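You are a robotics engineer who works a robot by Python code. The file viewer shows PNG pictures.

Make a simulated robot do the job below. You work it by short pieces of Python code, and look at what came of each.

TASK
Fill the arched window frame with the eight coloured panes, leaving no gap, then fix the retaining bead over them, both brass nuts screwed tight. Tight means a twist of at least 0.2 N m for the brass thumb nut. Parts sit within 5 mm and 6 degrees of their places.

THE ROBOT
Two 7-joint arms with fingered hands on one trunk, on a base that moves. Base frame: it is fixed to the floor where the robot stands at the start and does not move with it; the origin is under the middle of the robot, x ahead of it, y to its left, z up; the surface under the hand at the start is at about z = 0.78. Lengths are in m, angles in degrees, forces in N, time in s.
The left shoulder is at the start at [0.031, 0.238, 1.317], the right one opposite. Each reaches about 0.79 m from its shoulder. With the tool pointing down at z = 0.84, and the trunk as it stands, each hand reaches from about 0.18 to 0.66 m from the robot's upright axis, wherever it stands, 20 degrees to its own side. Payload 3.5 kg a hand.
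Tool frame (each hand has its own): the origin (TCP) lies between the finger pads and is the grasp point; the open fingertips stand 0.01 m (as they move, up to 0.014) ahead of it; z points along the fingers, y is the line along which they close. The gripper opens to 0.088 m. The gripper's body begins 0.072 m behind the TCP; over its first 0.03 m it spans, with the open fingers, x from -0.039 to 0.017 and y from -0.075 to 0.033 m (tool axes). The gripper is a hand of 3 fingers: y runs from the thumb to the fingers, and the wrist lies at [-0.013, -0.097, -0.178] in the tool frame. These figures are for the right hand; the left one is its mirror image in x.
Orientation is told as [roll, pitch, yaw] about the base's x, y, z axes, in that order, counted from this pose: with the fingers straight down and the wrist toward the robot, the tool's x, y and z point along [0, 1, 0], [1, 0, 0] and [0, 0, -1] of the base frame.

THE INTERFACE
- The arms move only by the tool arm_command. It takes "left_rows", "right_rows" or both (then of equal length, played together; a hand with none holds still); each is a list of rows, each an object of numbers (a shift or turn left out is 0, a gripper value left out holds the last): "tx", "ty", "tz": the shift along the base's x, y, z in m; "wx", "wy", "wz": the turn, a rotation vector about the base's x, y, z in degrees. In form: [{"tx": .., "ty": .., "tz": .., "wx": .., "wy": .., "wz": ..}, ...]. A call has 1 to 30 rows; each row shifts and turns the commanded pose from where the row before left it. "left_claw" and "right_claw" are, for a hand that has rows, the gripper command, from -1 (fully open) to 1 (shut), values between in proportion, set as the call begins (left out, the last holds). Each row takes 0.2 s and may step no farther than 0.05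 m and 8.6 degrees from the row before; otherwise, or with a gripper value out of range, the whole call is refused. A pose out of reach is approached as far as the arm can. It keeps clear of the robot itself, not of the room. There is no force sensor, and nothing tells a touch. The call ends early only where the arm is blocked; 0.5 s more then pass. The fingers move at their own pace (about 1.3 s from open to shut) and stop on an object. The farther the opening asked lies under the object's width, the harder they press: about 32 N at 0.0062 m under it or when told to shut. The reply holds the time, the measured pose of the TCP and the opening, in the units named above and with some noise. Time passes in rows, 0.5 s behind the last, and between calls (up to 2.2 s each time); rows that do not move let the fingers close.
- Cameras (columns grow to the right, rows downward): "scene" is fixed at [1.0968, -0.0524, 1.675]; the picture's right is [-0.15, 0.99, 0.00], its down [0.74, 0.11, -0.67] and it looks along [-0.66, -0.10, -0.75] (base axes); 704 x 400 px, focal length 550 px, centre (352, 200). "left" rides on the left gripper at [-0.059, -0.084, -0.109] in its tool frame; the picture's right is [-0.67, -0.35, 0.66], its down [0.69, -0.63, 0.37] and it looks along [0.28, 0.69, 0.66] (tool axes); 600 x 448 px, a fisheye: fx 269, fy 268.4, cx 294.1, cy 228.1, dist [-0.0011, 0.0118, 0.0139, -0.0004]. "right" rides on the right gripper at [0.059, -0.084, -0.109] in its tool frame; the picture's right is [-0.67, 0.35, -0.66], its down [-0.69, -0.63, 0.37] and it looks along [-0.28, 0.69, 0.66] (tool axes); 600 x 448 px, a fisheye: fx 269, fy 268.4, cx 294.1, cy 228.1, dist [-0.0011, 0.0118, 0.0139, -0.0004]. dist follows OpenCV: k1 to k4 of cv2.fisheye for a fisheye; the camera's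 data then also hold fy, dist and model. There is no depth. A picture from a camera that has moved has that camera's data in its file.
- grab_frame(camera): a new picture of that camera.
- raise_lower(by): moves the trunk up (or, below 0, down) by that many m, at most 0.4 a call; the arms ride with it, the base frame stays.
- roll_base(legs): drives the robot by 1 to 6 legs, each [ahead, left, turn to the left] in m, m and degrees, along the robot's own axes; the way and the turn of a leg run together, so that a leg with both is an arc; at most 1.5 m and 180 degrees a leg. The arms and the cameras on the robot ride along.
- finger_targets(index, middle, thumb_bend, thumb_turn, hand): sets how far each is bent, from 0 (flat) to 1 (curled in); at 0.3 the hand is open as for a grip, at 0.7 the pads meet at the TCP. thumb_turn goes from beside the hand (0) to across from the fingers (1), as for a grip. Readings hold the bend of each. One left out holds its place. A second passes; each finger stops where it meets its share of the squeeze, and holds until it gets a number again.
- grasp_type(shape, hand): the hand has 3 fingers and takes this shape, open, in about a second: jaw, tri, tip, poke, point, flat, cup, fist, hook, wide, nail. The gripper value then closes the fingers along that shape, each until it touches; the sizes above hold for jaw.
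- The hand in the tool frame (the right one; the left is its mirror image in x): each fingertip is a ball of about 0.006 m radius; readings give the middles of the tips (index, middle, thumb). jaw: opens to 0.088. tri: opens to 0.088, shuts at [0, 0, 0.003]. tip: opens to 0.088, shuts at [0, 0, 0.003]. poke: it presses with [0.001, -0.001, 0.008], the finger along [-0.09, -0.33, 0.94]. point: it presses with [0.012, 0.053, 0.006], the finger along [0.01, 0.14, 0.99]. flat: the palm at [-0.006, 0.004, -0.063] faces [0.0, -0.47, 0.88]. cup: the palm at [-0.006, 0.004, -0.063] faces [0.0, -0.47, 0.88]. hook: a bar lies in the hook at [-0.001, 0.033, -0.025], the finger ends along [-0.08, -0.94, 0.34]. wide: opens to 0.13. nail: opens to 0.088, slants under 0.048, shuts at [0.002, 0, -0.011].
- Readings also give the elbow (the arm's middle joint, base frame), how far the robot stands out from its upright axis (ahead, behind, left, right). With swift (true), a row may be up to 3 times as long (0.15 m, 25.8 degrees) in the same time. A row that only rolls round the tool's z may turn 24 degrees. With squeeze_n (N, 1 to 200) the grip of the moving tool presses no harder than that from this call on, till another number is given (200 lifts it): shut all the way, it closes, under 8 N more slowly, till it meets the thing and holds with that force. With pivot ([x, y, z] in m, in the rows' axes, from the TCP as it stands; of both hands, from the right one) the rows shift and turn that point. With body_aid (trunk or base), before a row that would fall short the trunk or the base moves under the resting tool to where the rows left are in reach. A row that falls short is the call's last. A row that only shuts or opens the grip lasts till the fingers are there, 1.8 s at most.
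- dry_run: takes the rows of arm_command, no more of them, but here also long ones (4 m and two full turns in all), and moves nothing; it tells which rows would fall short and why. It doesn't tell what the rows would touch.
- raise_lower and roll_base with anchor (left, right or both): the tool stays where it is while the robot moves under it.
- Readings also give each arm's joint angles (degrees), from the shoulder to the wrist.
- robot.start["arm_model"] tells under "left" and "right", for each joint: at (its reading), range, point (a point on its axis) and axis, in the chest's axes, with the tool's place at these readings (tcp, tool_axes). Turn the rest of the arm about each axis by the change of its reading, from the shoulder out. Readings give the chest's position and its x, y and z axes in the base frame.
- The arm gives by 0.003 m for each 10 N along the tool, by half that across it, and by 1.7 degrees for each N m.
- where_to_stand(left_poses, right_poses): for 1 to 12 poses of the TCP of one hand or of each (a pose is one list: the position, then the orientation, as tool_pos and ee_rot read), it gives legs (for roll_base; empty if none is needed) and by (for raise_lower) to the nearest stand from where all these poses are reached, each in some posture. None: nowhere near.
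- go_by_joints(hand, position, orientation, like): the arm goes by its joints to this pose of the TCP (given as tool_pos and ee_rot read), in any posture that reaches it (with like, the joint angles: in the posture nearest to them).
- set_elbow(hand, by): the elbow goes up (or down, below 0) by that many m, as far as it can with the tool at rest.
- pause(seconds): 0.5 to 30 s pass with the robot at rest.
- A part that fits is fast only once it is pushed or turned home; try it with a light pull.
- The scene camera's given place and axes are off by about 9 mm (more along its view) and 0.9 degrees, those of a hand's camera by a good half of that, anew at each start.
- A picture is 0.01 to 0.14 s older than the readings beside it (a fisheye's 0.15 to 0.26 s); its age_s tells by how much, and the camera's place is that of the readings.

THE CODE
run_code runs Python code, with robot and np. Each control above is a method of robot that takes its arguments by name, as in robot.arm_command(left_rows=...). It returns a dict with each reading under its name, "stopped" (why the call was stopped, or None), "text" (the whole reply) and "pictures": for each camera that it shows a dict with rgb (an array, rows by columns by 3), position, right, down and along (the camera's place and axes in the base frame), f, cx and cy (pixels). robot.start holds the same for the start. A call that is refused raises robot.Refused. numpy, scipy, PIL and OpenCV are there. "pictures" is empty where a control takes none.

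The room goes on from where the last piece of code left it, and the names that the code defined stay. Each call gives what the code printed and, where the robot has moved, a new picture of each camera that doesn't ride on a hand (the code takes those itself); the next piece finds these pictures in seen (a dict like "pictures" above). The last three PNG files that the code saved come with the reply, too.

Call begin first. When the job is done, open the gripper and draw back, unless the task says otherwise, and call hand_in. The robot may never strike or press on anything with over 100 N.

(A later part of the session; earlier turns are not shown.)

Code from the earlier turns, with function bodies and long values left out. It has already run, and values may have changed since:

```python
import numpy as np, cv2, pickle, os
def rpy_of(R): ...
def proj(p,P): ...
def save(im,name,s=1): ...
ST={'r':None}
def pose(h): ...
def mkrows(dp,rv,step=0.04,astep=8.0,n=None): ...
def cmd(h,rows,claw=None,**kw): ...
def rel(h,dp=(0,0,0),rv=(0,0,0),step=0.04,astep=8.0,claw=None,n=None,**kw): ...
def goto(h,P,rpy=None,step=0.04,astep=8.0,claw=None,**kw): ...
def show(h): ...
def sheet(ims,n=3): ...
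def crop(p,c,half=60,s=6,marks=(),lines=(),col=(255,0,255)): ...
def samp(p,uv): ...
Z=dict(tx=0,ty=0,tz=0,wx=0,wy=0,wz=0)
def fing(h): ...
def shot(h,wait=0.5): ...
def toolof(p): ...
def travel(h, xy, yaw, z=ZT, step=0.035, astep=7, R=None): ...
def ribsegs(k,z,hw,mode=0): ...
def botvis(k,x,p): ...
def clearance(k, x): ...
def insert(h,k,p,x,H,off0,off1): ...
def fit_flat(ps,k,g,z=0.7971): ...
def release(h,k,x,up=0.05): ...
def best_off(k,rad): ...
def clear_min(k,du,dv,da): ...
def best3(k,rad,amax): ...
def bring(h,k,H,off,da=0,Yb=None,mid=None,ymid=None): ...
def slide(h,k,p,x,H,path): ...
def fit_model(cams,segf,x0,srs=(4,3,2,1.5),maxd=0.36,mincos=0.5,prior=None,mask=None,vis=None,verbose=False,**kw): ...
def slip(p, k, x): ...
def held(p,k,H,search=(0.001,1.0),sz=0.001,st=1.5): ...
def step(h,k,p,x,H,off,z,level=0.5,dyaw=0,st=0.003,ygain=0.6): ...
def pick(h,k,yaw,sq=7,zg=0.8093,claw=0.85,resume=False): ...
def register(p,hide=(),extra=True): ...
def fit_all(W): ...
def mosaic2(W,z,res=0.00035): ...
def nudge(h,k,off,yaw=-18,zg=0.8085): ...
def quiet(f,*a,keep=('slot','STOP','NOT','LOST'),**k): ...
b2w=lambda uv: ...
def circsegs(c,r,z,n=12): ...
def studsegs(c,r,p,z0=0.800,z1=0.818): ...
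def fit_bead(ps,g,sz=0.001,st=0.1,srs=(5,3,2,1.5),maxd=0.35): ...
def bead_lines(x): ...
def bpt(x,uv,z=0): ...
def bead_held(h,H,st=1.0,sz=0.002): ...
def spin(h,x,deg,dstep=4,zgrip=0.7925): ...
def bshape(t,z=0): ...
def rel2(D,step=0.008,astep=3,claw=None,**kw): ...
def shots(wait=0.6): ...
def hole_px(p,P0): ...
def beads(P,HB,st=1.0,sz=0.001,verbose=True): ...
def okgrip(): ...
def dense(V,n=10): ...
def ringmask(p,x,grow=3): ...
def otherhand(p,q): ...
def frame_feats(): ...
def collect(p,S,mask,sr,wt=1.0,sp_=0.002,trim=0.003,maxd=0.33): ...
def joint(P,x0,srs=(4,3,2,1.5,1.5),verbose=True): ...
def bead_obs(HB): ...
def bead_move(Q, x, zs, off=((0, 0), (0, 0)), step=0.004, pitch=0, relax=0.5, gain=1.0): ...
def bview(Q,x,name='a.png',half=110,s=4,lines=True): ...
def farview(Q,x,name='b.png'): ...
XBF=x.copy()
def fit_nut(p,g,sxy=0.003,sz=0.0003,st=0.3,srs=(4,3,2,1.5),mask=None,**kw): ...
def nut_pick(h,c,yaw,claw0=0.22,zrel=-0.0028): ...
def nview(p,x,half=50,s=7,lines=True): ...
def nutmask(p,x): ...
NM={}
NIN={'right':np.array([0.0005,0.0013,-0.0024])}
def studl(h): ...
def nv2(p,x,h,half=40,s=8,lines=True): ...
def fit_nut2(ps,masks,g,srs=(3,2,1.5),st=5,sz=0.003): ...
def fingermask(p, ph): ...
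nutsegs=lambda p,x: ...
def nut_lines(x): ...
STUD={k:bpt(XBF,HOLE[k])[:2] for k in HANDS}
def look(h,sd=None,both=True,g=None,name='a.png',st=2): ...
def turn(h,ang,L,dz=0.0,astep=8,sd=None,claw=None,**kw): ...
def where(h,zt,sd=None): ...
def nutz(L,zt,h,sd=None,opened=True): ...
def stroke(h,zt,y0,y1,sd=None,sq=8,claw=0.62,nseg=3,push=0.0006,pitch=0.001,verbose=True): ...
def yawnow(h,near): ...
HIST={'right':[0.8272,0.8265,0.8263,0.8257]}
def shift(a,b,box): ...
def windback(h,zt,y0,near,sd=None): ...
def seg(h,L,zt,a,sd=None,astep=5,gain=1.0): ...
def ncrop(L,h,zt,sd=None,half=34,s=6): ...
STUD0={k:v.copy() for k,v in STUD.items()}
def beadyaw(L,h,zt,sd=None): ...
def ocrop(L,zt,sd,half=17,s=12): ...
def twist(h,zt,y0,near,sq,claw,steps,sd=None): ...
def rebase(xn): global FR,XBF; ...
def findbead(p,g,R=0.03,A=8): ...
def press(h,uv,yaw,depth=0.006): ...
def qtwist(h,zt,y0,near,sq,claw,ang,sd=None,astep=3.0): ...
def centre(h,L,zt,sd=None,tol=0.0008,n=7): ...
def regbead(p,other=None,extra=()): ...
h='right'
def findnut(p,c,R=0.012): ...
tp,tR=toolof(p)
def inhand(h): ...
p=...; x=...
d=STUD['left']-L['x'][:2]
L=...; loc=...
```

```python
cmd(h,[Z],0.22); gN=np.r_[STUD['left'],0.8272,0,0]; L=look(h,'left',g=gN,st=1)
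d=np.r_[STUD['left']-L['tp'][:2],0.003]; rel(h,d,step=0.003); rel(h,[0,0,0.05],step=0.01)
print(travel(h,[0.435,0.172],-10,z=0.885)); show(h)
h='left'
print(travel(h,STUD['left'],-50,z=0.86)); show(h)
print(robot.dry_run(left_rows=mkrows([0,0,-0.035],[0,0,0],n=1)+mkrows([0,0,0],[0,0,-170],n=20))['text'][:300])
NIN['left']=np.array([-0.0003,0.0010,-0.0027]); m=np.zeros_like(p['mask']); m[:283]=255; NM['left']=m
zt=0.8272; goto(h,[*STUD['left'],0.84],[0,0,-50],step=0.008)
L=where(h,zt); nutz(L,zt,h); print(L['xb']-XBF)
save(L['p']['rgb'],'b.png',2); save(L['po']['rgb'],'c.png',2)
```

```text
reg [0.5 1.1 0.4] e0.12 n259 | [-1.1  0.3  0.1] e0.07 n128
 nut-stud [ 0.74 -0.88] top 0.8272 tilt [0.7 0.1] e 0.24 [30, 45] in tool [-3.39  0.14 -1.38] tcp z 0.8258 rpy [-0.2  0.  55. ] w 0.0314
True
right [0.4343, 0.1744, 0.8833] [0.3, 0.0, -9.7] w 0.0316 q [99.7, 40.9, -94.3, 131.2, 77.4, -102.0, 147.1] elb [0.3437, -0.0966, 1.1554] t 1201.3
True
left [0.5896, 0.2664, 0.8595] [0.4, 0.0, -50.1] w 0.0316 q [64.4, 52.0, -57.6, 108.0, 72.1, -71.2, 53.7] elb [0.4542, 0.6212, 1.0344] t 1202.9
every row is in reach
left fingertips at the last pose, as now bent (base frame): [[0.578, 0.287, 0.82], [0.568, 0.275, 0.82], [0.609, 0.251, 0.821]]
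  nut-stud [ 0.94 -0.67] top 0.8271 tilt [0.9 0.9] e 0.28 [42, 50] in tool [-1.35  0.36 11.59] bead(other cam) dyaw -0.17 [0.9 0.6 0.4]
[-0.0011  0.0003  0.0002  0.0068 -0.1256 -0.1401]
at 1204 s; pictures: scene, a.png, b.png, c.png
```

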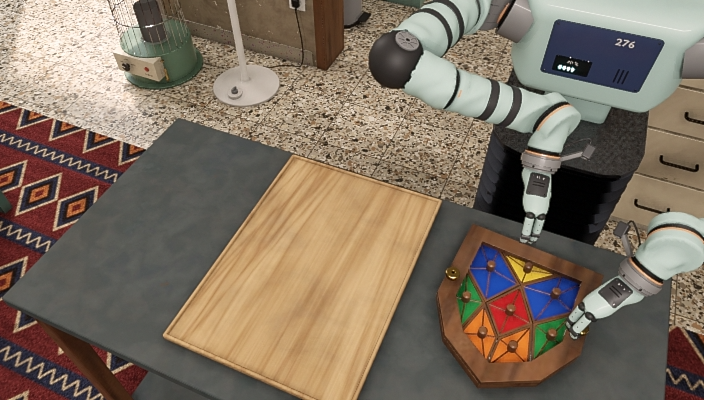

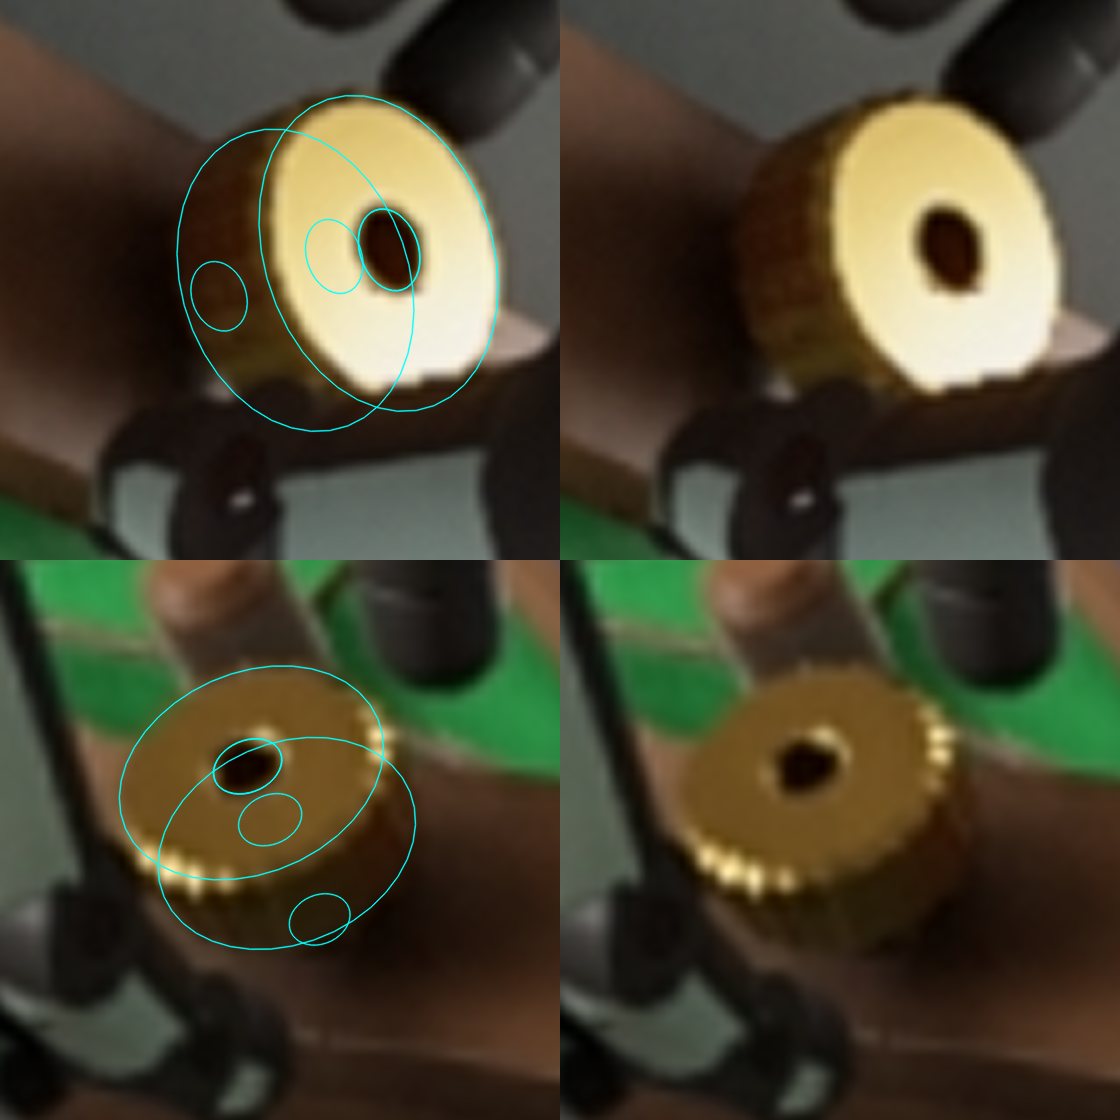

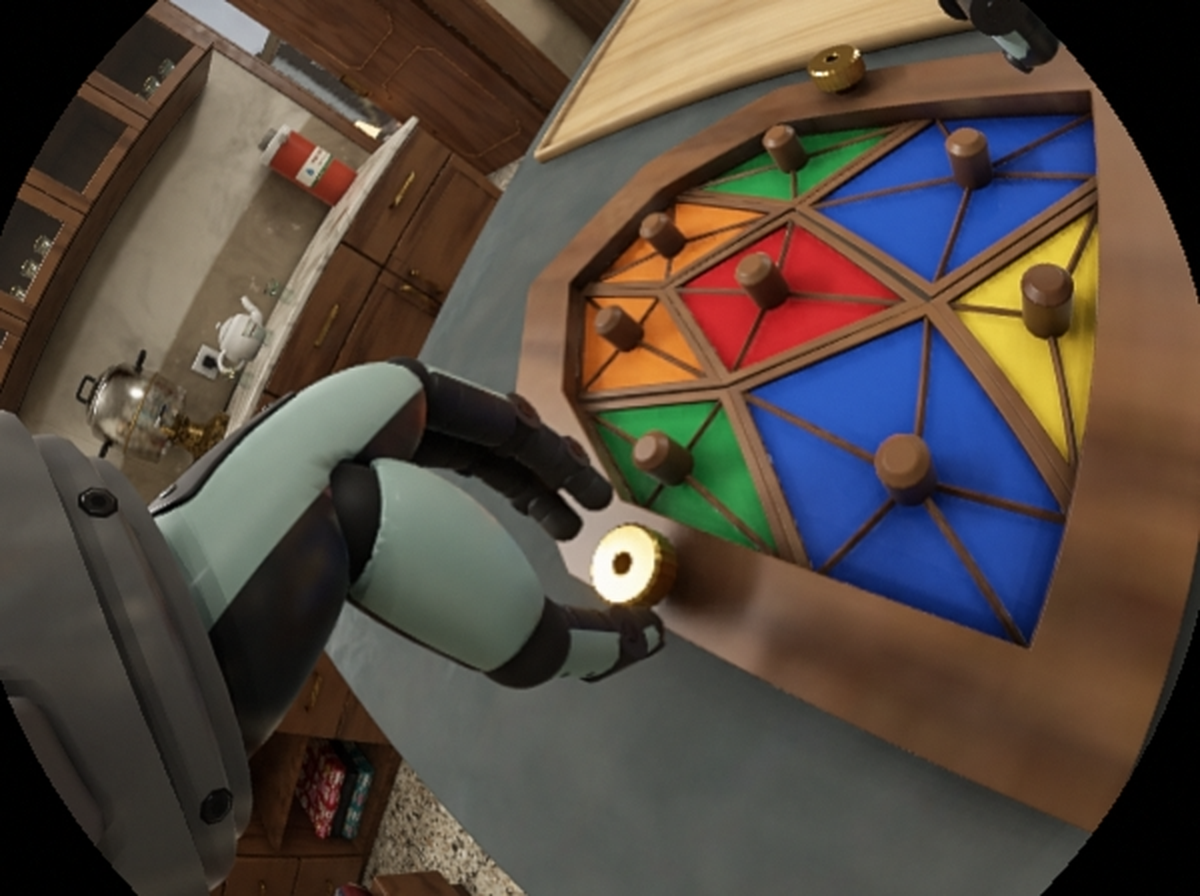

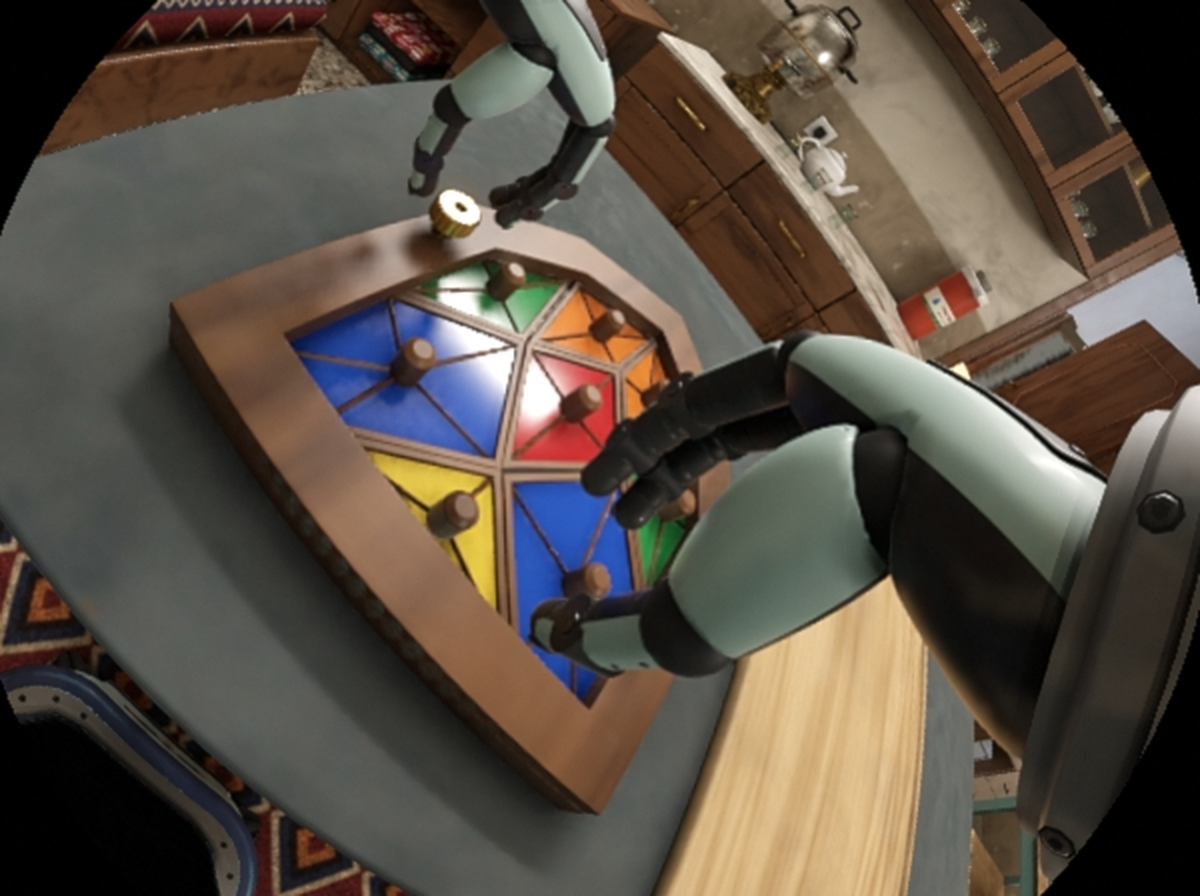

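```python
STUD['left']=STUD0['left']+[-0.0003,-0.0005]
def stroke2(h,zt,y0,y1,sq=8,claw=0.62,nseg=4,push=0.0003):
    L=where(h,zt); L=centre(h,L,zt)
    cmd(h,[Z,Z],claw,squeeze_n=sq); L=where(h,zt); t0=np.round(np.array(ST['r'][h+'_fingertips'])*1000,1).tolist(); errs=[]
    for k in range(nseg):
        a=(y1-y0)/nseg; zt2=zt+a/360*0.001*(k+1)
        e=np.r_[STUD[h],zt2-push]-L['tR']@NIN[h]-L['tp']
        assert np.abs(e).max()<0.005,e
        piv=[float(v) for v in np.r_[(L['tR']@NIN[h])[:2],0]]
        r=cmd(h,mkrows(e*0.8,[0,0,a],n=int(np.ceil(abs(a)/6.5))),pivot=piv)
        L=where(h,zt); tips=np.array(ST['r'][h+'_fingertips'])*1000
        errs.append(np.round((np.r_[STUD[h],zt2]-L['tR']@NIN[h]-L['tp'])*1000,1).tolist()+[round(float(tips[2,0]),1)])
        if r['stopped']: break
    print('  tips',t0,'->',np.round(tips,1).tolist()); print('  errs, thumb x',errs); yg=rpy_of(L['tR'])[2]
    if tips[2,1]>-10 or min(tips[0,1],tips[1,1])<9: print('FINGER OFF THE NUT - not opening'); return None
    cmd(h,[Z],0.22); L=where(h,zt); sp=(rpy_of(L['tR'])[2]-yg+180)%360-180; print('  spring %.2f'%sp)
    L=windback(h,zt,y0,y1); x=nutz(L,zt,h); L['spring']=sp
    return L
L=where(h,zt); d=np.r_[STUD[h],zt]-L['tR']@NIN[h]-L['tp']; rel(h,d,step=0.004)
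L=stroke2(h,zt,-50,-195,push=0.001); show(h)
save(L['im'],'a.png'); HIST['left']=[0.8272,round(float(L['x'][2]),4)]
```

```text
centre ([-0.6, 0.0, -0.7], [1.4, -0.0, 0.4])
  tips [[-7.6, 17.0, 4.3], [8.2, 17.3, 2.7], [0.3, -14.5, 1.5]] -> [[-8.1, 15.0, 3.4], [6.5, 16.5, 3.3], [-0.6, -14.5, 2.9]]
  errs, thumb x [[0.4, -0.2, -0.8, -0.5], [0.8, -0.1, 0.4, 0.7], [1.3, -0.7, 1.5, 0.7], [0.5, -0.5, 1.5, -0.6]]
  spring -0.06
  centre ([-0.3, -0.7, 0.6], [1.0, -0.3, -0.4])
  nut-stud [ 0.45 -0.25] top 0.8265 tilt [ 0.3 -0.1] e 0.25 [46, 50] in tool [-0.78  1.81 -2.66] bead(other cam) dyaw -0.16 [1.2 0.3 0.6]
left [0.5907, 0.2695, 0.8245] [0.0, -0.2, -50.1] w 0.0323 q [62.2, 51.5, -61.1, 105.3, 67.0, -64.4, 51.6] elb [0.4477, 0.6253, 1.0227] t 1227.0
at 1227 s; pictures: scene, a.png
```

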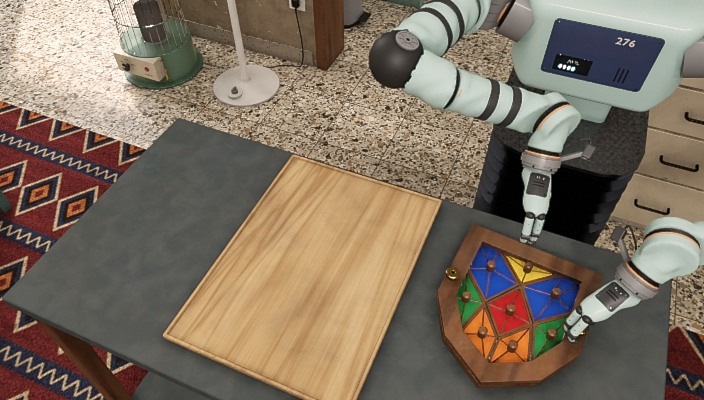

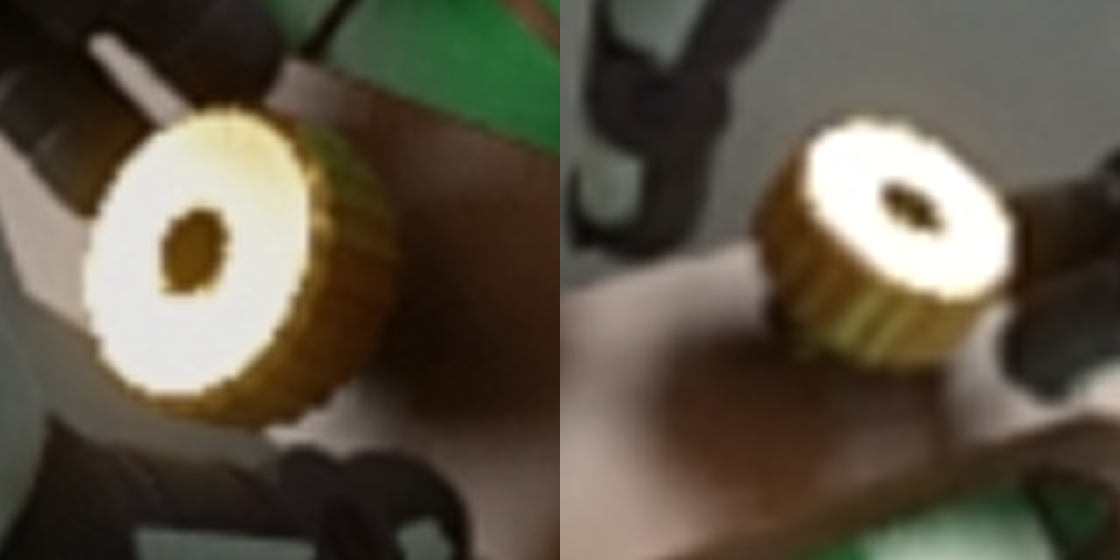

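```python
ims=[]
for i in range(4):
    zt=0.5*(L['x'][2]+zt-0.0004)
    L=stroke2(h,zt,-50,-195,push=0.0)
    if L is None: break
    HIST[h].append(round(float(L['x'][2]),4)); ims.append(L['im'])
    if L['spring']<-0.2: break
print(HIST[h]); save(cv2.resize(sheet(ims,2),None,fx=0.6,fy=0.6),'a.png')
```

```text
centre ([-0.3, -0.7, 0.1], [1.0, -0.3, -0.5])
  tips [[-7.5, 16.7, 4.4], [6.8, 17.3, 2.9], [-0.3, -15.0, 1.9]] -> [[-7.0, 14.6, 3.0], [7.5, 16.4, 3.1], [-1.0, -15.3, 1.9]]
  errs, thumb x [[0.3, 0.1, -1.5, -0.2], [2.1, -0.3, 0.3, 0.2], [1.0, -1.0, 0.6, -1.0], [0.4, -1.2, 0.6, -1.0]]
  spring -0.02
  centre ([0.2, -0.3, 0.2], [0.5, -0.2, -1.0])
  nut-stud [ 0.65 -0.35] top 0.8260 tilt [0.2 0.1] e 0.25 [46, 50] in tool [-0.08  2.04 -2.25] bead(other cam) dyaw -0.17 [1.3 0.2 0.6]
  centre ([0.1, -0.3, -0.3], [0.6, -0.2, -1.1])
  tips [[-6.8, 15.9, 3.0], [6.1, 16.6, 3.2], [0.1, -15.1, 1.8]] -> [[-7.0, 14.5, 3.2], [7.3, 15.9, 2.9], [-1.1, -15.4, 1.9]]
  errs, thumb x [[-0.4, 0.9, -0.7, -1.0], [1.0, 0.6, -0.5, 0.9], [1.3, -0.4, -0.2, 0.9], [1.2, -0.6, 0.5, -1.1]]
  spring -0.01
  centre ([0.2, -0.1, 0.3], [0.9, -0.7, -0.8])
  nut-stud [ 0.42 -0.3 ] top 0.8258 tilt [0.2 0.3] e 0.25 [46, 49] in tool [-0.08  1.75 -2.65] bead(other cam) dyaw -0.22 [1.2 0.2 0.7]
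  centre ([0.3, -0.3, -0.1], [0.9, -0.7, -0.8])
  tips [[-6.7, 16.7, 3.0], [6.9, 18.8, 2.8], [0.8, -15.0, 1.3]] -> [[-7.8, 15.2, 2.7], [7.0, 16.8, 3.1], [-0.1, -13.9, 2.2]]
  errs, thumb x [[0.0, 0.7, -0.8, 0.8], [0.8, 0.2, -0.3, 0.8], [1.7, -0.7, 0.4, -0.2], [-0.4, -0.8, 0.4, -0.1]]
  spring 0.05
  centre ([0.6, -0.2, -0.4], [0.7, -0.3, -0.5])
  nut-stud [ 0.67 -0.24] top 0.8253 tilt [0.2 0. ] e 0.23 [46, 49] in tool [ 0.34  2.13 -1.78] bead(other cam) dyaw -0.22 [1.2 0.3 0.6]
  centre ([0.0, 0.7, -0.8], [0.9, -0.4, -0.4])
  tips [[-8.2, 15.1, 2.5], [7.1, 16.6, 3.5], [-0.4, -14.9, 1.7]] -> [[-6.9, 15.4, 2.9], [7.9, 16.5, 3.5], [-1.0, -15.5, 1.8]]
  errs, thumb x [[0.4, 0.3, -0.7, 0.0], [0.6, 0.0, -0.2, 0.0], [0.6, -1.1, -0.8, 0.0], [-0.0, -0.6, 0.0, -1.0]]
  spring -0.03
  centre ([0.0, -0.7, 0.2], [0.8, -0.0, -1.4])
  nut-stud [ 0.57 -0.31] top 0.8250 tilt [ 0.3 -0. ] e 0.24 [47, 49] in tool [-0.5   2.19 -2.56] bead(other cam) dyaw -0.22 [1.2 0.3 0.6]
[0.8272, 0.8265, 0.826, 0.8258, 0.8253, 0.825]
at 1306 s; pictures: scene, a.png
```

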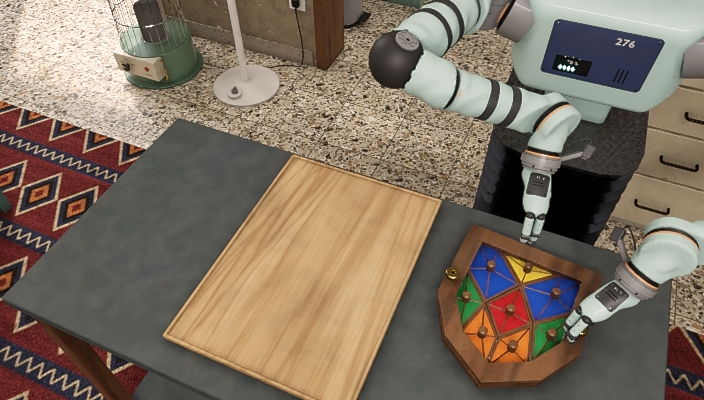

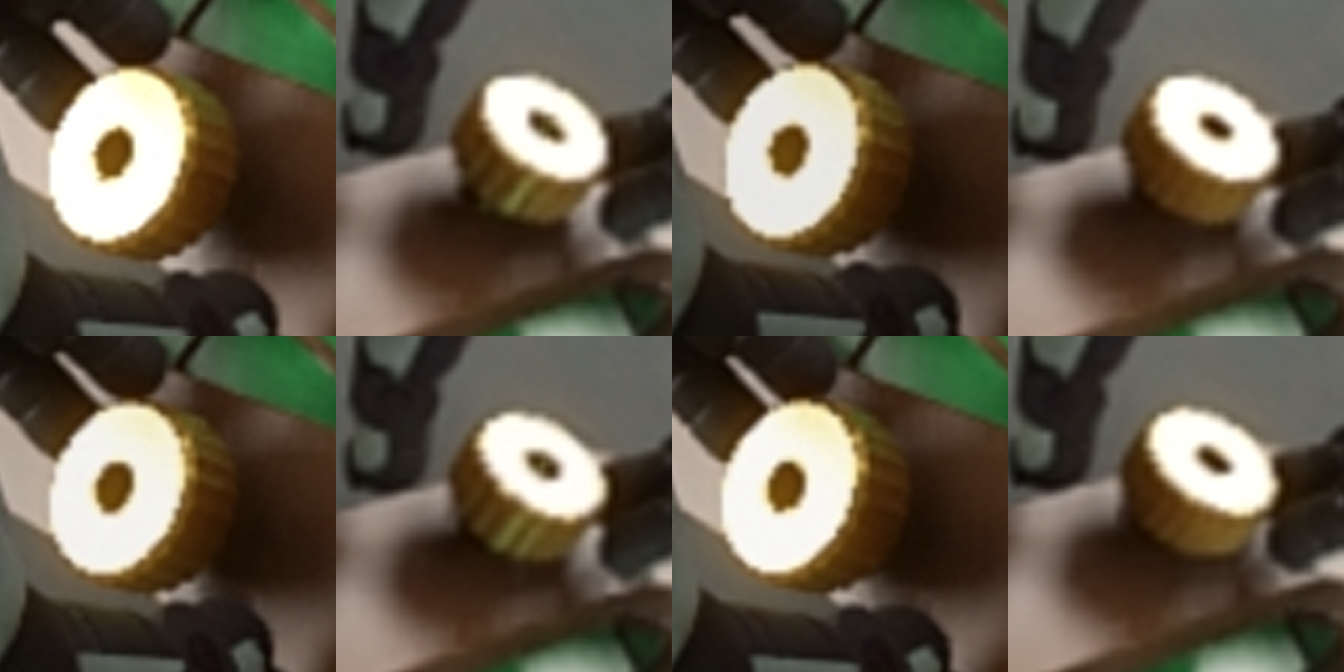

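```python
STUD['left']=STUD['left']+[0.0003,-0.0002]
ims=[]
for i in range(4):
    zt=0.5*(L['x'][2]+zt-0.0004)
    L=stroke2(h,zt,-50,-195,push=0.0)
    if L is None: break
    HIST[h].append(round(float(L['x'][2]),4)); ims.append(L['im'])
    if L['spring']<-0.15: break
print(HIST[h]); save(cv2.resize(sheet(ims,2),None,fx=0.6,fy=0.6),'a.png')
```

```text
centre ([-0.0, 0.1, 0.0], [0.8, -0.8, -0.6])
  tips [[-6.8, 16.3, 3.9], [6.7, 16.5, 2.8], [-0.1, -15.8, 2.2]] -> [[-7.3, 16.1, 3.9], [7.5, 16.1, 3.1], [0.4, -15.5, 1.9]]
  errs, thumb x [[0.3, 1.1, -0.0, -0.4], [1.0, -0.3, 0.3, 0.1], [0.8, -1.0, -0.2, 0.1], [0.9, -0.9, -0.3, 0.4]]
  spring -0.04
  centre ([-0.0, -0.5, 0.4], [0.6, -0.9, -0.8])
  nut-stud [ 0.5  -0.09] top 0.8244 tilt [0.1 0.1] e 0.25 [46, 50] in tool [-0.3   1.71 -2.5 ] bead(other cam) dyaw -0.22 [1.2 0.2 0.7]
  centre ([-0.1, -0.5, -0.1], [0.6, -0.8, -0.8])
  tips [[-8.1, 15.9, 3.4], [7.5, 16.9, 2.5], [0.4, -15.3, 1.6]] -> [[-6.5, 15.5, 3.7], [5.9, 15.9, 2.9], [-0.7, -15.0, 1.9]]
  errs, thumb x [[-0.7, -0.1, -0.7, -1.3], [1.2, -0.1, 0.4, -0.4], [1.6, -1.0, 0.6, 0.3], [0.8, -1.2, 0.4, -0.7]]
  spring 0.00
  centre ([-0.2, -0.1, 0.2], [0.5, -0.3, -0.8])
  nut-stud [ 0.12 -0.01] top 0.8244 tilt [0.4 0.3] e 0.30 [45, 50] in tool [-0.46  0.99 -2.89] bead(other cam) dyaw -0.22 [1.3 0.2 0.6]
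  centre ([-0.2, -0.1, -0.0], [0.5, -0.3, -0.8])
  tips [[-7.0, 16.1, 3.6], [7.0, 15.2, 3.1], [0.0, -15.3, 1.5]] -> [[-7.1, 15.0, 2.9], [6.1, 15.9, 2.9], [-0.1, -14.4, 1.8]]
  errs, thumb x [[0.8, -0.0, -0.2, 0.0], [1.5, -0.1, 0.5, 0.8], [1.7, -0.6, 0.0, -0.3], [0.9, -1.0, 0.0, -0.1]]
  spring -0.04
  centre ([-0.2, -0.7, 0.3], [1.4, -0.9, -0.9])
  nut-stud [ 0.27 -0.07] top 0.8239 tilt [ 0.5 -0.1] e 0.28 [44, 50] in tool [-0.79  1.62 -2.74] bead(other cam) dyaw -0.17 [1.2 0.2 0.6]
  centre ([-0.3, -0.7, -0.1], [1.4, -0.9, -0.8])
  tips [[-7.0, 16.2, 4.0], [7.8, 16.6, 3.3], [-0.5, -14.9, 2.1]] -> [[-7.4, 15.0, 3.3], [6.9, 15.8, 3.6], [0.0, -15.3, 2.1]]
  errs, thumb x [[0.3, 0.0, -0.4, -0.5], [1.2, -0.1, 0.3, -0.5], [1.0, -0.1, -0.3, -0.5], [0.5, -0.7, 0.2, 0.0]]
  spring 0.10
  centre ([-0.1, -0.3, -0.4], [0.3, 0.4, -0.4])
  nut-stud [0.09 0.04] top 0.8237 tilt [0.5 0.4] e 0.20 [46, 49] in tool [-0.48  1.21 -2.06] bead(other cam) dyaw -0.23 [1.2 0.2 0.6]
[0.8272, 0.8265, 0.826, 0.8258, 0.8253, 0.825, 0.8244, 0.8244, 0.8239, 0.8237]
at 1386 s; pictures: scene, a.png
```

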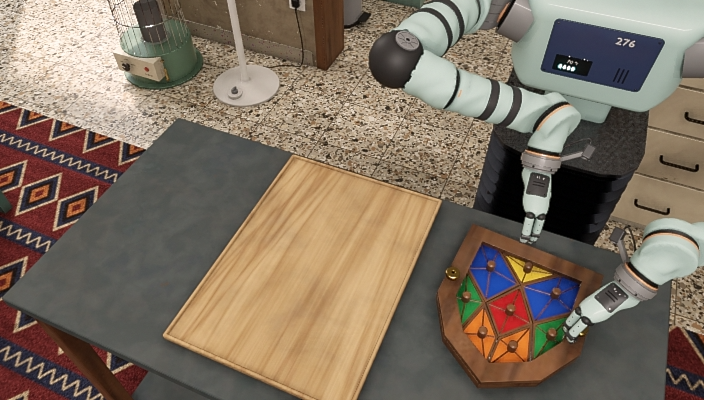

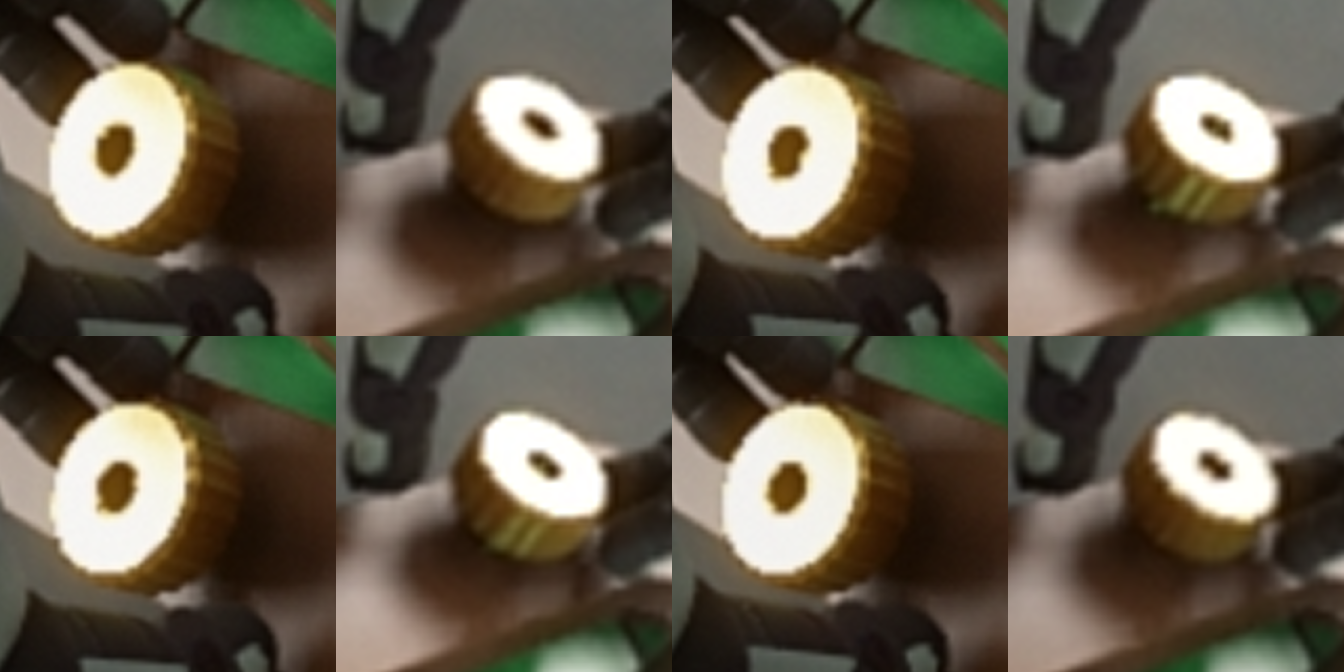

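```python
ims=[]
for i in range(3):
    zt=max(0.8232,0.5*(L['x'][2]+zt-0.0004))
    L=stroke2(h,zt,-50,-195,push=0.0,nseg=5)
    if L is None: break
    HIST[h].append(round(float(L['x'][2]),4)); ims.append(L['im'])
    if L['spring']<-0.12: break
print(HIST[h]); save(cv2.resize(sheet(ims,2),None,fx=0.6,fy=0.6),'a.png')
```

```text
centre ([-0.1, -0.2, -0.8], [0.3, 0.3, -0.3])
  tips [[-7.1, 16.4, 2.7], [8.4, 17.6, 2.7], [0.7, -14.7, 2.1]] -> [[-8.0, 16.3, 3.3], [7.1, 16.2, 3.6], [-0.4, -14.6, 2.1]]
  errs, thumb x [[1.2, 1.1, 0.4, 1.3], [0.5, -0.9, -0.9, 0.5], [0.7, -0.6, 0.5, -0.1], [0.9, -1.4, 0.0, -0.1], [0.2, -1.2, 0.2, -0.4]]
  spring -0.08
  centre [([-1.7, -0.6, -0.5], [0.3, 0.5, -0.6]), ([0.1, 0.3, -0.9], [1.2, 0.4, -0.1]), ([0.1, -0.2, 0.5], [2.0, -0.0, -0.6])]
  nut-stud [0.69 0.36] top 0.8232 tilt [0.1 0.1] e 0.34 [46, 50] in tool [ 0.43  1.41 -2.76] bead(other cam) dyaw -0.11 [ 0.9 -0.4  0.6]
  centre ([0.1, -0.2, 0.0], [2.0, -0.1, -0.5])
  tips [[-8.1, 17.1, 3.0], [7.8, 17.6, 2.9], [-0.4, -14.6, 2.5]] -> [[-7.0, 15.8, 2.3], [6.7, 15.6, 3.3], [-1.2, -14.8, 2.5]]
  errs, thumb x [[0.8, 0.7, -0.6, -0.7], [-0.0, -1.5, -0.7, 0.0], [0.4, -1.1, 0.0, -0.7], [0.5, -0.9, 0.1, -0.7], [0.2, -1.3, -0.3, -1.2]]
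  spring 0.02
  centre ([-0.3, 0.1, -0.5], [0.8, 1.8, 0.0])
  nut-stud [1.   0.92] top 0.8230 tilt [ 0.3 -0. ] e 0.19 [44, 50] in tool [ 0.93  0.67 -1.95] bead(other cam) dyaw -0.17 [ 0.1 -0.9  0.3]
  centre ([-0.2, 0.1, -0.5], [0.8, 1.8, -0.0])
  tips [[-6.8, 15.6, 3.5], [6.3, 15.6, 3.5], [0.3, -15.2, 2.1]] -> [[-8.0, 15.8, 3.8], [6.8, 16.1, 3.2], [2.7, -15.4, 0.8]]
  errs, thumb x [[0.4, 0.7, -0.9, -3.4], [0.6, -0.7, -0.8, -2.0], [0.6, -1.1, 0.6, 1.4], [0.2, 1.6, 0.2, 1.0], [-0.0, -0.1, -0.1, 2.7]]
  spring -0.11
  centre ([-0.2, 0.3, 0.4], [0.6, 1.2, -0.2])
  nut-stud [1.02 0.96] top 0.8229 tilt [-0.1  0.2] e 0.24 [44, 50] in tool [ 1.1   0.59 -2.88] bead(other cam) dyaw -0.17 [ 0.7 -0.6  0.1]
[0.8272, 0.8265, 0.826, 0.8258, 0.8253, 0.825, 0.8244, 0.8244, 0.8239, 0.8237, 0.8232, 0.823, 0.8229]
at 1452 s; pictures: scene, a.png
```

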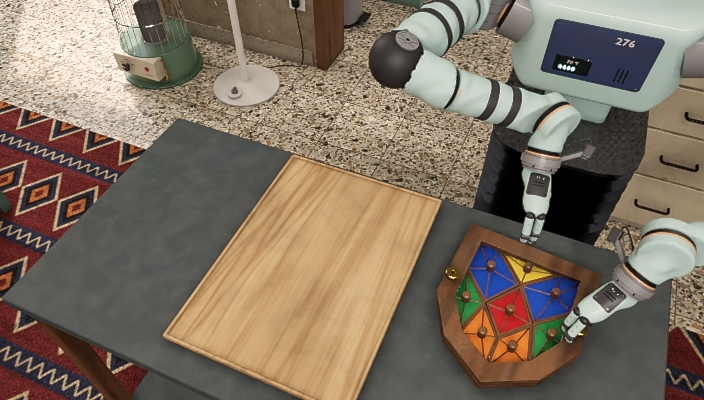

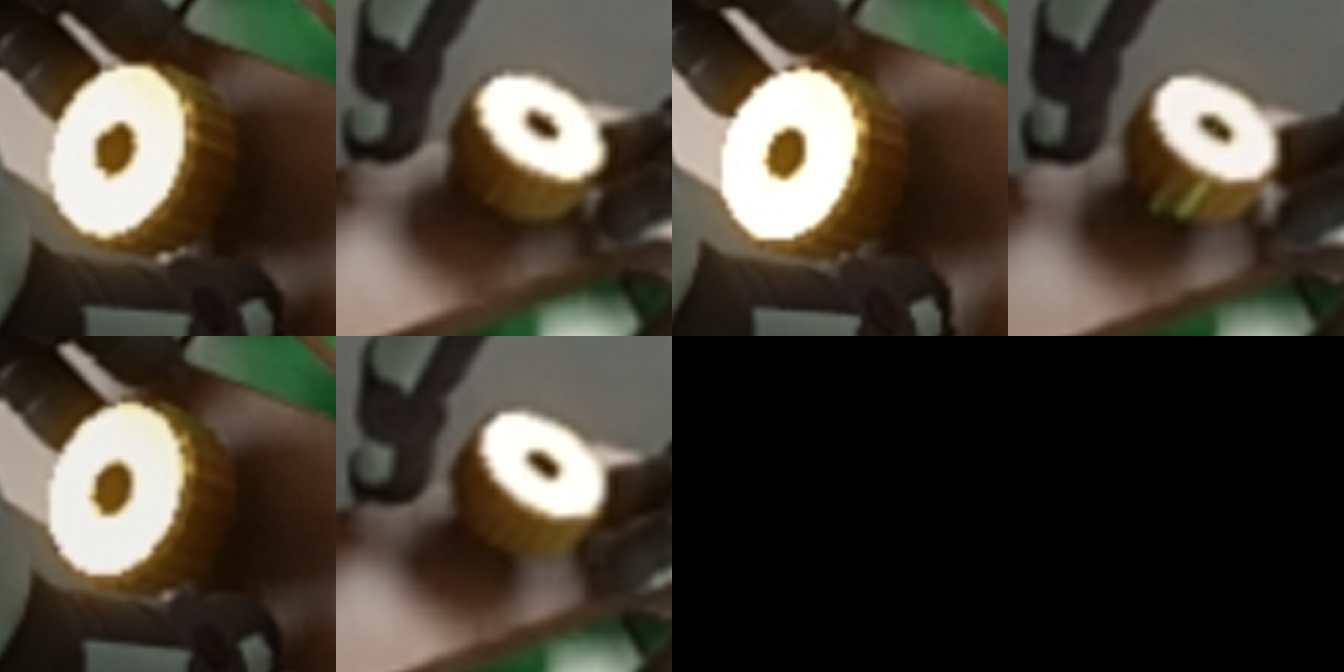

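```python
STUD['left']=STUD['left']+[0.0008,0.0008]
def twist(h,zt,y0,near,sq,claw,steps,sd=None,name='a.png'):
    sd=sd or h
    L=windback(h,zt,y0,near,sd); nutz(L,zt,h,sd); ims=[ocrop(L,zt,sd)]; b0=beadyaw(L,h,zt,sd); ya=rpy_of(L['tR'])[2]; yra=rpy_of(pose(h)[1])[2]; La=L
    cmd(h,[Z,Z],claw,squeeze_n=sq); fing(h); print('yaw open %.2f (read %.2f)'%(ya,yra),'bead %.2f'%b0)
    tot=0
    for a in steps:
        L=seg(h,L,zt,a,sd,astep=2.5,gain=0.0); by=beadyaw(L,h,zt,sd); tot+=a
        print('     lag %.2f'%((rpy_of(pose(h)[1])[2]-yra-tot+180)%360-180),'bead yaw %.2f'%by,'w',ST['r'][h+'_gripper_width']); ims.append(ocrop(L,zt,sd))
        tips=np.array(ST['r'][h+'_fingertips'])*1000
        if tips[2,1]>-10 or min(tips[0,1],tips[1,1])<9: print('FINGER OFF THE NUT - not opening'); save(sheet(ims,4),name); return None
        if abs(by-b0)>2.5: print('frame turns'); break
    wy=lambda L:rpy_of(L['tR'])[2]+L['by']
    L['by']=by; yg=wy(L); yr=rpy_of(pose(h)[1])[2]
    cmd(h,[Z],0.22); L=where(h,zt,sd); x=nutz(L,zt,h,sd); L['by']=beadyaw(L,h,zt,sd)
    print('spring: camera %.2f  readings %.2f'%(wy(L)-yg,rpy_of(pose(h)[1])[2]-yr)); ims.append(ocrop(L,zt,sd))
    save(sheet(ims,4),name); L['La']=La; return L
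L=windback(h,0.8232,-85,-50)
cmd('right',[Z,Z],0.95,squeeze_n=10)
press('right',(-0.0106,0.045),-8)
L=twist(h,0.8232,-85,-85,20,0.68,[-10,-6])
```

```text
centre [([0.7, 0.9, -0.6], [1.0, 1.2, -0.1]), ([-1.1, -0.2, -0.4], [1.4, 0.8, -1.0]), ([-0.0, -0.6, 0.4], [1.1, 0.9, -0.0])]
press: corr [ 0.7 -1.7 -8.4] 0.1740005201686346 496
  went -1.4 [[6.7, 7.1, 3.1], [-7.8, 6.7, 3.3], [-1.6, -7.9, 3.0]]
  centre ([0.7, 0.0, 0.1], [0.9, 1.0, -0.6])
  nut-stud [-0.51  0.75] top 0.8239 tilt [0.7 0.5] e 0.27 [44, 50] in tool [-0.08  0.23 -3.5 ] bead(other cam) dyaw -0.25 [ 0.2 -0.5  0.2]
left w 0.0183 [[-0.0075, 0.0138, 0.0024], [0.0068, 0.0156, 0.0025], [-0.0001, -0.0148, 0.0017]] [0.63, 0.62, 0.61, 1.0]
yaw open -84.74 (read -84.80) bead -0.25
  yaw -94.43 (d -9.69) read -94.50 err [ 1.1  0.6 -0. ] tips [[-7.6, 13.9, 3.4], [8.3, 15.0, 3.0], [-2.0, -14.5, 2.0]] 
     lag 0.30 bead yaw -0.19 w 0.0174
  yaw -100.48 (d -6.05) read -100.60 err [ 1.1  0.2 -0.3] tips [[-7.4, 14.6, 4.0], [8.3, 15.0, 3.0], [-1.0, -14.8, 2.0]] 
     lag 0.20 bead yaw -0.27 w 0.0167
  nut-stud [-0.72  0.92] top 0.8240 tilt [0.6 0.2] e 0.27 [42, 49] in tool [-0.14 -0.41 -3.94] bead(other cam) dyaw -0.24 [ 0.5 -0.6  1.1]
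spring: camera -0.35  readings -0.30
at 1474 s; pictures: scene, a.png
```

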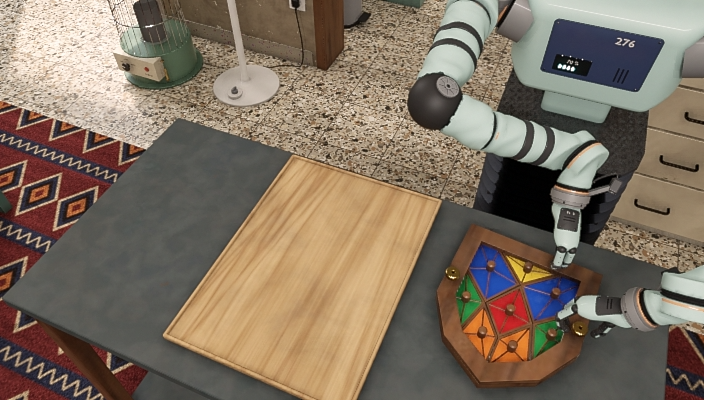

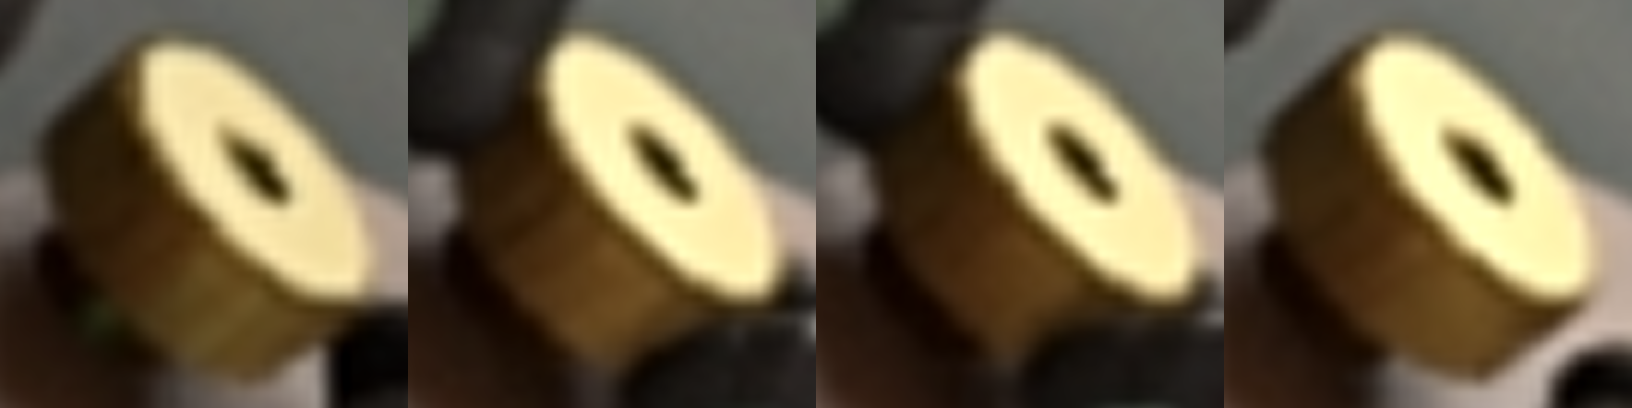

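```python
STUD['left']=STUD['left']+[-0.0004,0.0003]
L=twist(h,0.8233,-85,-100,24,0.70,[-10,-7],name='a.png')
if L: L=twist(h,0.8233,-85,-100,24,0.70,[-10,-7],name='b.png')
```

```text
centre [([-1.7, 0.5, 0.0], [1.4, 0.4, -0.4]), ([1.0, 0.2, -0.8], [0.7, 1.4, -0.2]), ([-0.3, 0.1, -0.5], [1.5, 0.7, -0.5])]
  nut-stud [0.09 0.33] top 0.8239 tilt [0.6 0.3] e 0.28 [44, 49] in tool [-0.52  0.59 -2.85] bead(other cam) dyaw -0.34 [ 0.5 -0.5  1. ]
left w 0.0174 [[-0.0091, 0.0151, 0.0035], [0.0068, 0.0152, 0.0028], [-0.0003, -0.0144, 0.0025]] [0.62, 0.61, 0.62, 1.0]
yaw open -85.16 (read -85.20) bead -0.35
  yaw -94.56 (d -9.40) read -94.70 err [-0.9 -0.2  0.1] tips [[-8.4, 14.9, 3.7], [8.1, 16.0, 2.3], [-1.5, -12.9, 1.7]] 
     lag 0.50 bead yaw -0.36 w 0.0173
  yaw -101.54 (d -6.99) read -101.70 err [-0.4 -0.3  0.4] tips [[-8.1, 15.2, 2.3], [9.1, 15.1, 2.9], [-3.6, -13.4, 2.2]] 
     lag 0.50 bead yaw -0.40 w 0.0179
  nut-stud [0.31 0.25] top 0.8237 tilt [ 0.3 -0. ] e 0.31 [44, 48] in tool [-0.85  0.84 -3.66] bead(other cam) dyaw -0.28 [ 0.5 -0.4  1. ]
spring: camera -0.29  readings -0.30
  centre ([0.6, -0.7, 0.6], [1.0, 0.5, -0.1])
  nut-stud [-0.39  0.54] top 0.8243 tilt [1.3 0.3] e 0.36 [46, 49] in tool [-0.12  1.23 -4.26] bead(other cam) dyaw -0.38 [ 0.3 -0.1  1.1]
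left w 0.0206 [[-0.0064, 0.0153, 0.0032], [0.0068, 0.0172, 0.0028], [-0.0006, -0.0131, 0.001]] [0.62, 0.61, 0.61, 1.0]
yaw open -85.11 (read -85.20) bead -0.39
  yaw -94.64 (d -9.53) read -94.70 err [ 0.6 -0.8  0.8] tips [[-6.7, 15.6, 3.3], [8.4, 16.0, 3.2], [-2.5, -12.8, 0.9]] 
     lag 0.50 bead yaw -0.32 w 0.0205
  yaw -101.54 (d -6.90) read -101.70 err [ 0.6 -1.   0.9] tips [[-6.7, 15.6, 3.3], [8.4, 15.9, 3.0], [-2.9, -11.9, 1.2]] 
     lag 0.50 bead yaw -0.33 w 0.0203
  nut-stud [-0.16  0.18] top 0.8237 tilt [ 0.7 -0.1] e 0.24 [42, 50] in tool [ 0.85  1.82 -3.93] bead(other cam) dyaw -0.33 [ 0.2 -0.6  0.8]
spring: camera -0.38  readings -0.20
at 1493 s; pictures: scene, a.png, b.png
```

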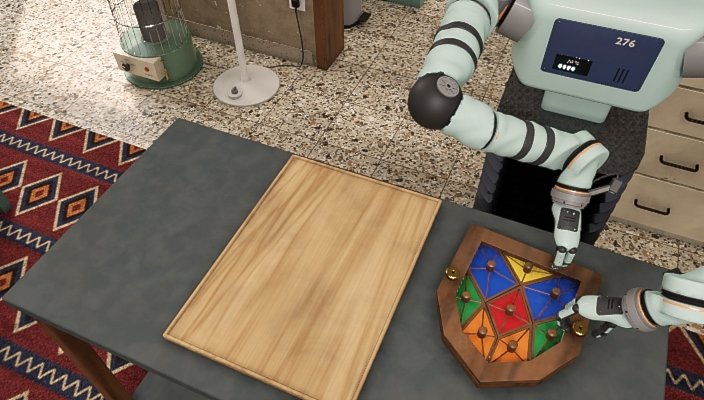

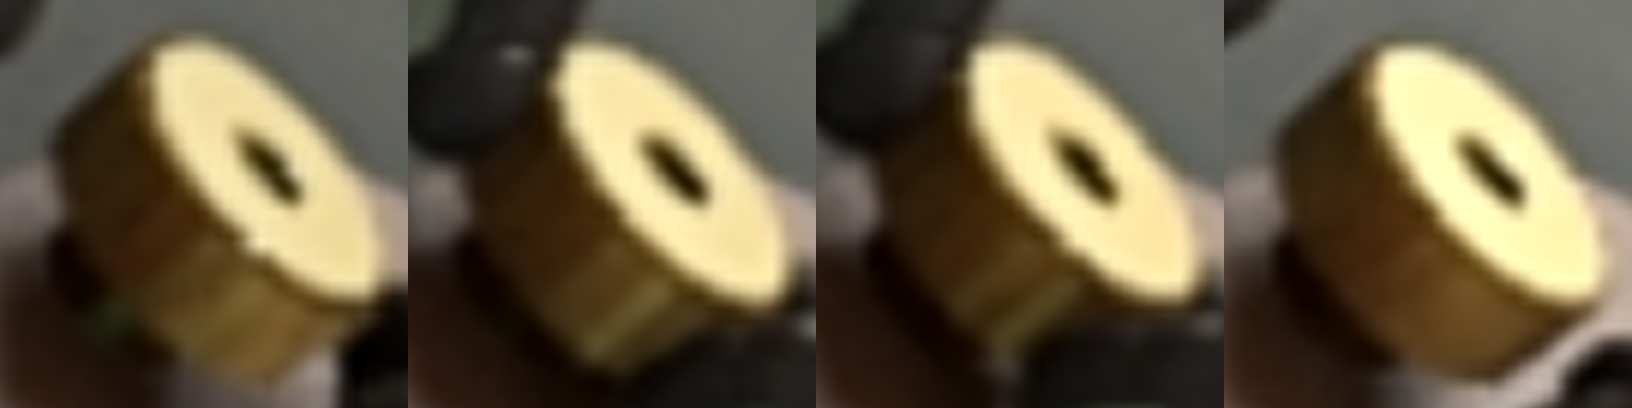

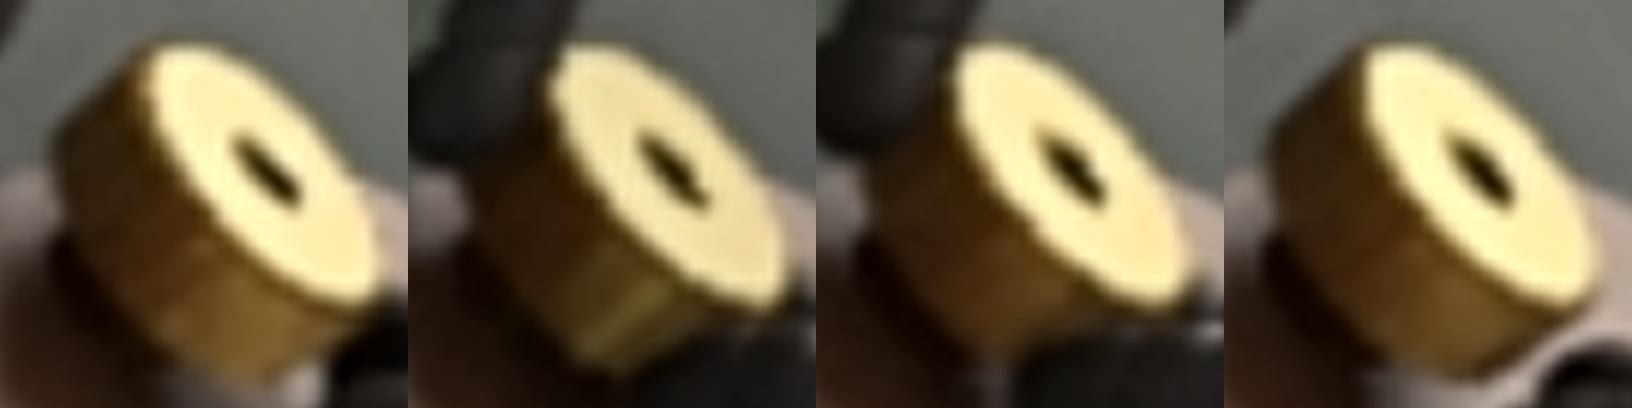

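```python
def unwrap(q,x,r=0.0122,zs=np.linspace(-0.009,0.0,19),span=75):
    v=q['position']-x[:3]; a0=np.degrees(np.arctan2(v[1],v[0]))
    A=np.arange(np.round(a0)-span,np.round(a0)+span,0.5)
    P=np.stack([np.c_[x[0]+r*np.cos(np.radians(A)),x[1]+r*np.sin(np.radians(A)),np.full(len(A),x[2]+z)] for z in zs[::-1]])
    return A,samp(q,proj(q,P))
from scipy.ndimage import gaussian_filter1d
def kspec(q,x,span=50):
    A,S=unwrap(q,x,zs=np.linspace(-0.008,-0.002,13),span=span)
    g=np.log(S.sum(-1)+10).mean(0); g=g-gaussian_filter1d(g,16); w=np.hanning(len(g))
    return A,g,{n:(g*w*np.exp(1j*n*np.radians(A))).sum()/w.sum() for n in range(12,50)}
def ownfit(L,h,zt):
    q=L['ps'][0]; m=NM[h].copy(); m[:297]=255
    return fit_nut2([q],[m],np.r_[STUD[h],zt,0,0],srs=(4,3,2,1.5),st=0.1,sz=0.0001)[0]
ims=[]
for LL in (L['La'],L):
    x=ownfit(LL,h,0.8232); q=LL['ps'][0]
    A,S=unwrap(q,x); ims.append(cv2.resize(np.clip(S*1.8,0,255).astype(np.uint8),None,fx=4,fy=8,interpolation=cv2.INTER_LINEAR))
    A,g,sp=kspec(q,x); top=sorted(sp,key=lambda n:-abs(sp[n]))[:5]; print(A[0],[(n,round(abs(sp[n]),4),round(np.degrees(np.angle(sp[n]))/n,1)) for n in top])
    ims.append(cv2.resize(crop(q,proj(q,x[:3]-[0,0,0.004]),30,10),(600,600)))
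save(np.vstack([ims[0],ims[2],np.hstack([ims[1],ims[3]])]),'a.png')
```

```text
80.0 [(20, np.float64(0.0388), np.float64(-5.2)), (21, np.float64(0.0366), np.float64(1.1)), (19, np.float64(0.035), np.float64(6.7)), (22, np.float64(0.029), np.float64(6.7)), (18, np.float64(0.0261), np.float64(-0.0))]
64.0 [(21, np.float64(0.0401), np.float64(3.3)), (22, np.float64(0.0389), np.float64(7.9)), (20, np.float64(0.0368), np.float64(-1.9)), (23, np.float64(0.0339), np.float64(-3.5)), (19, np.float64(0.0296), np.float64(-7.6))]
at 1493 s; pictures: a.png
```

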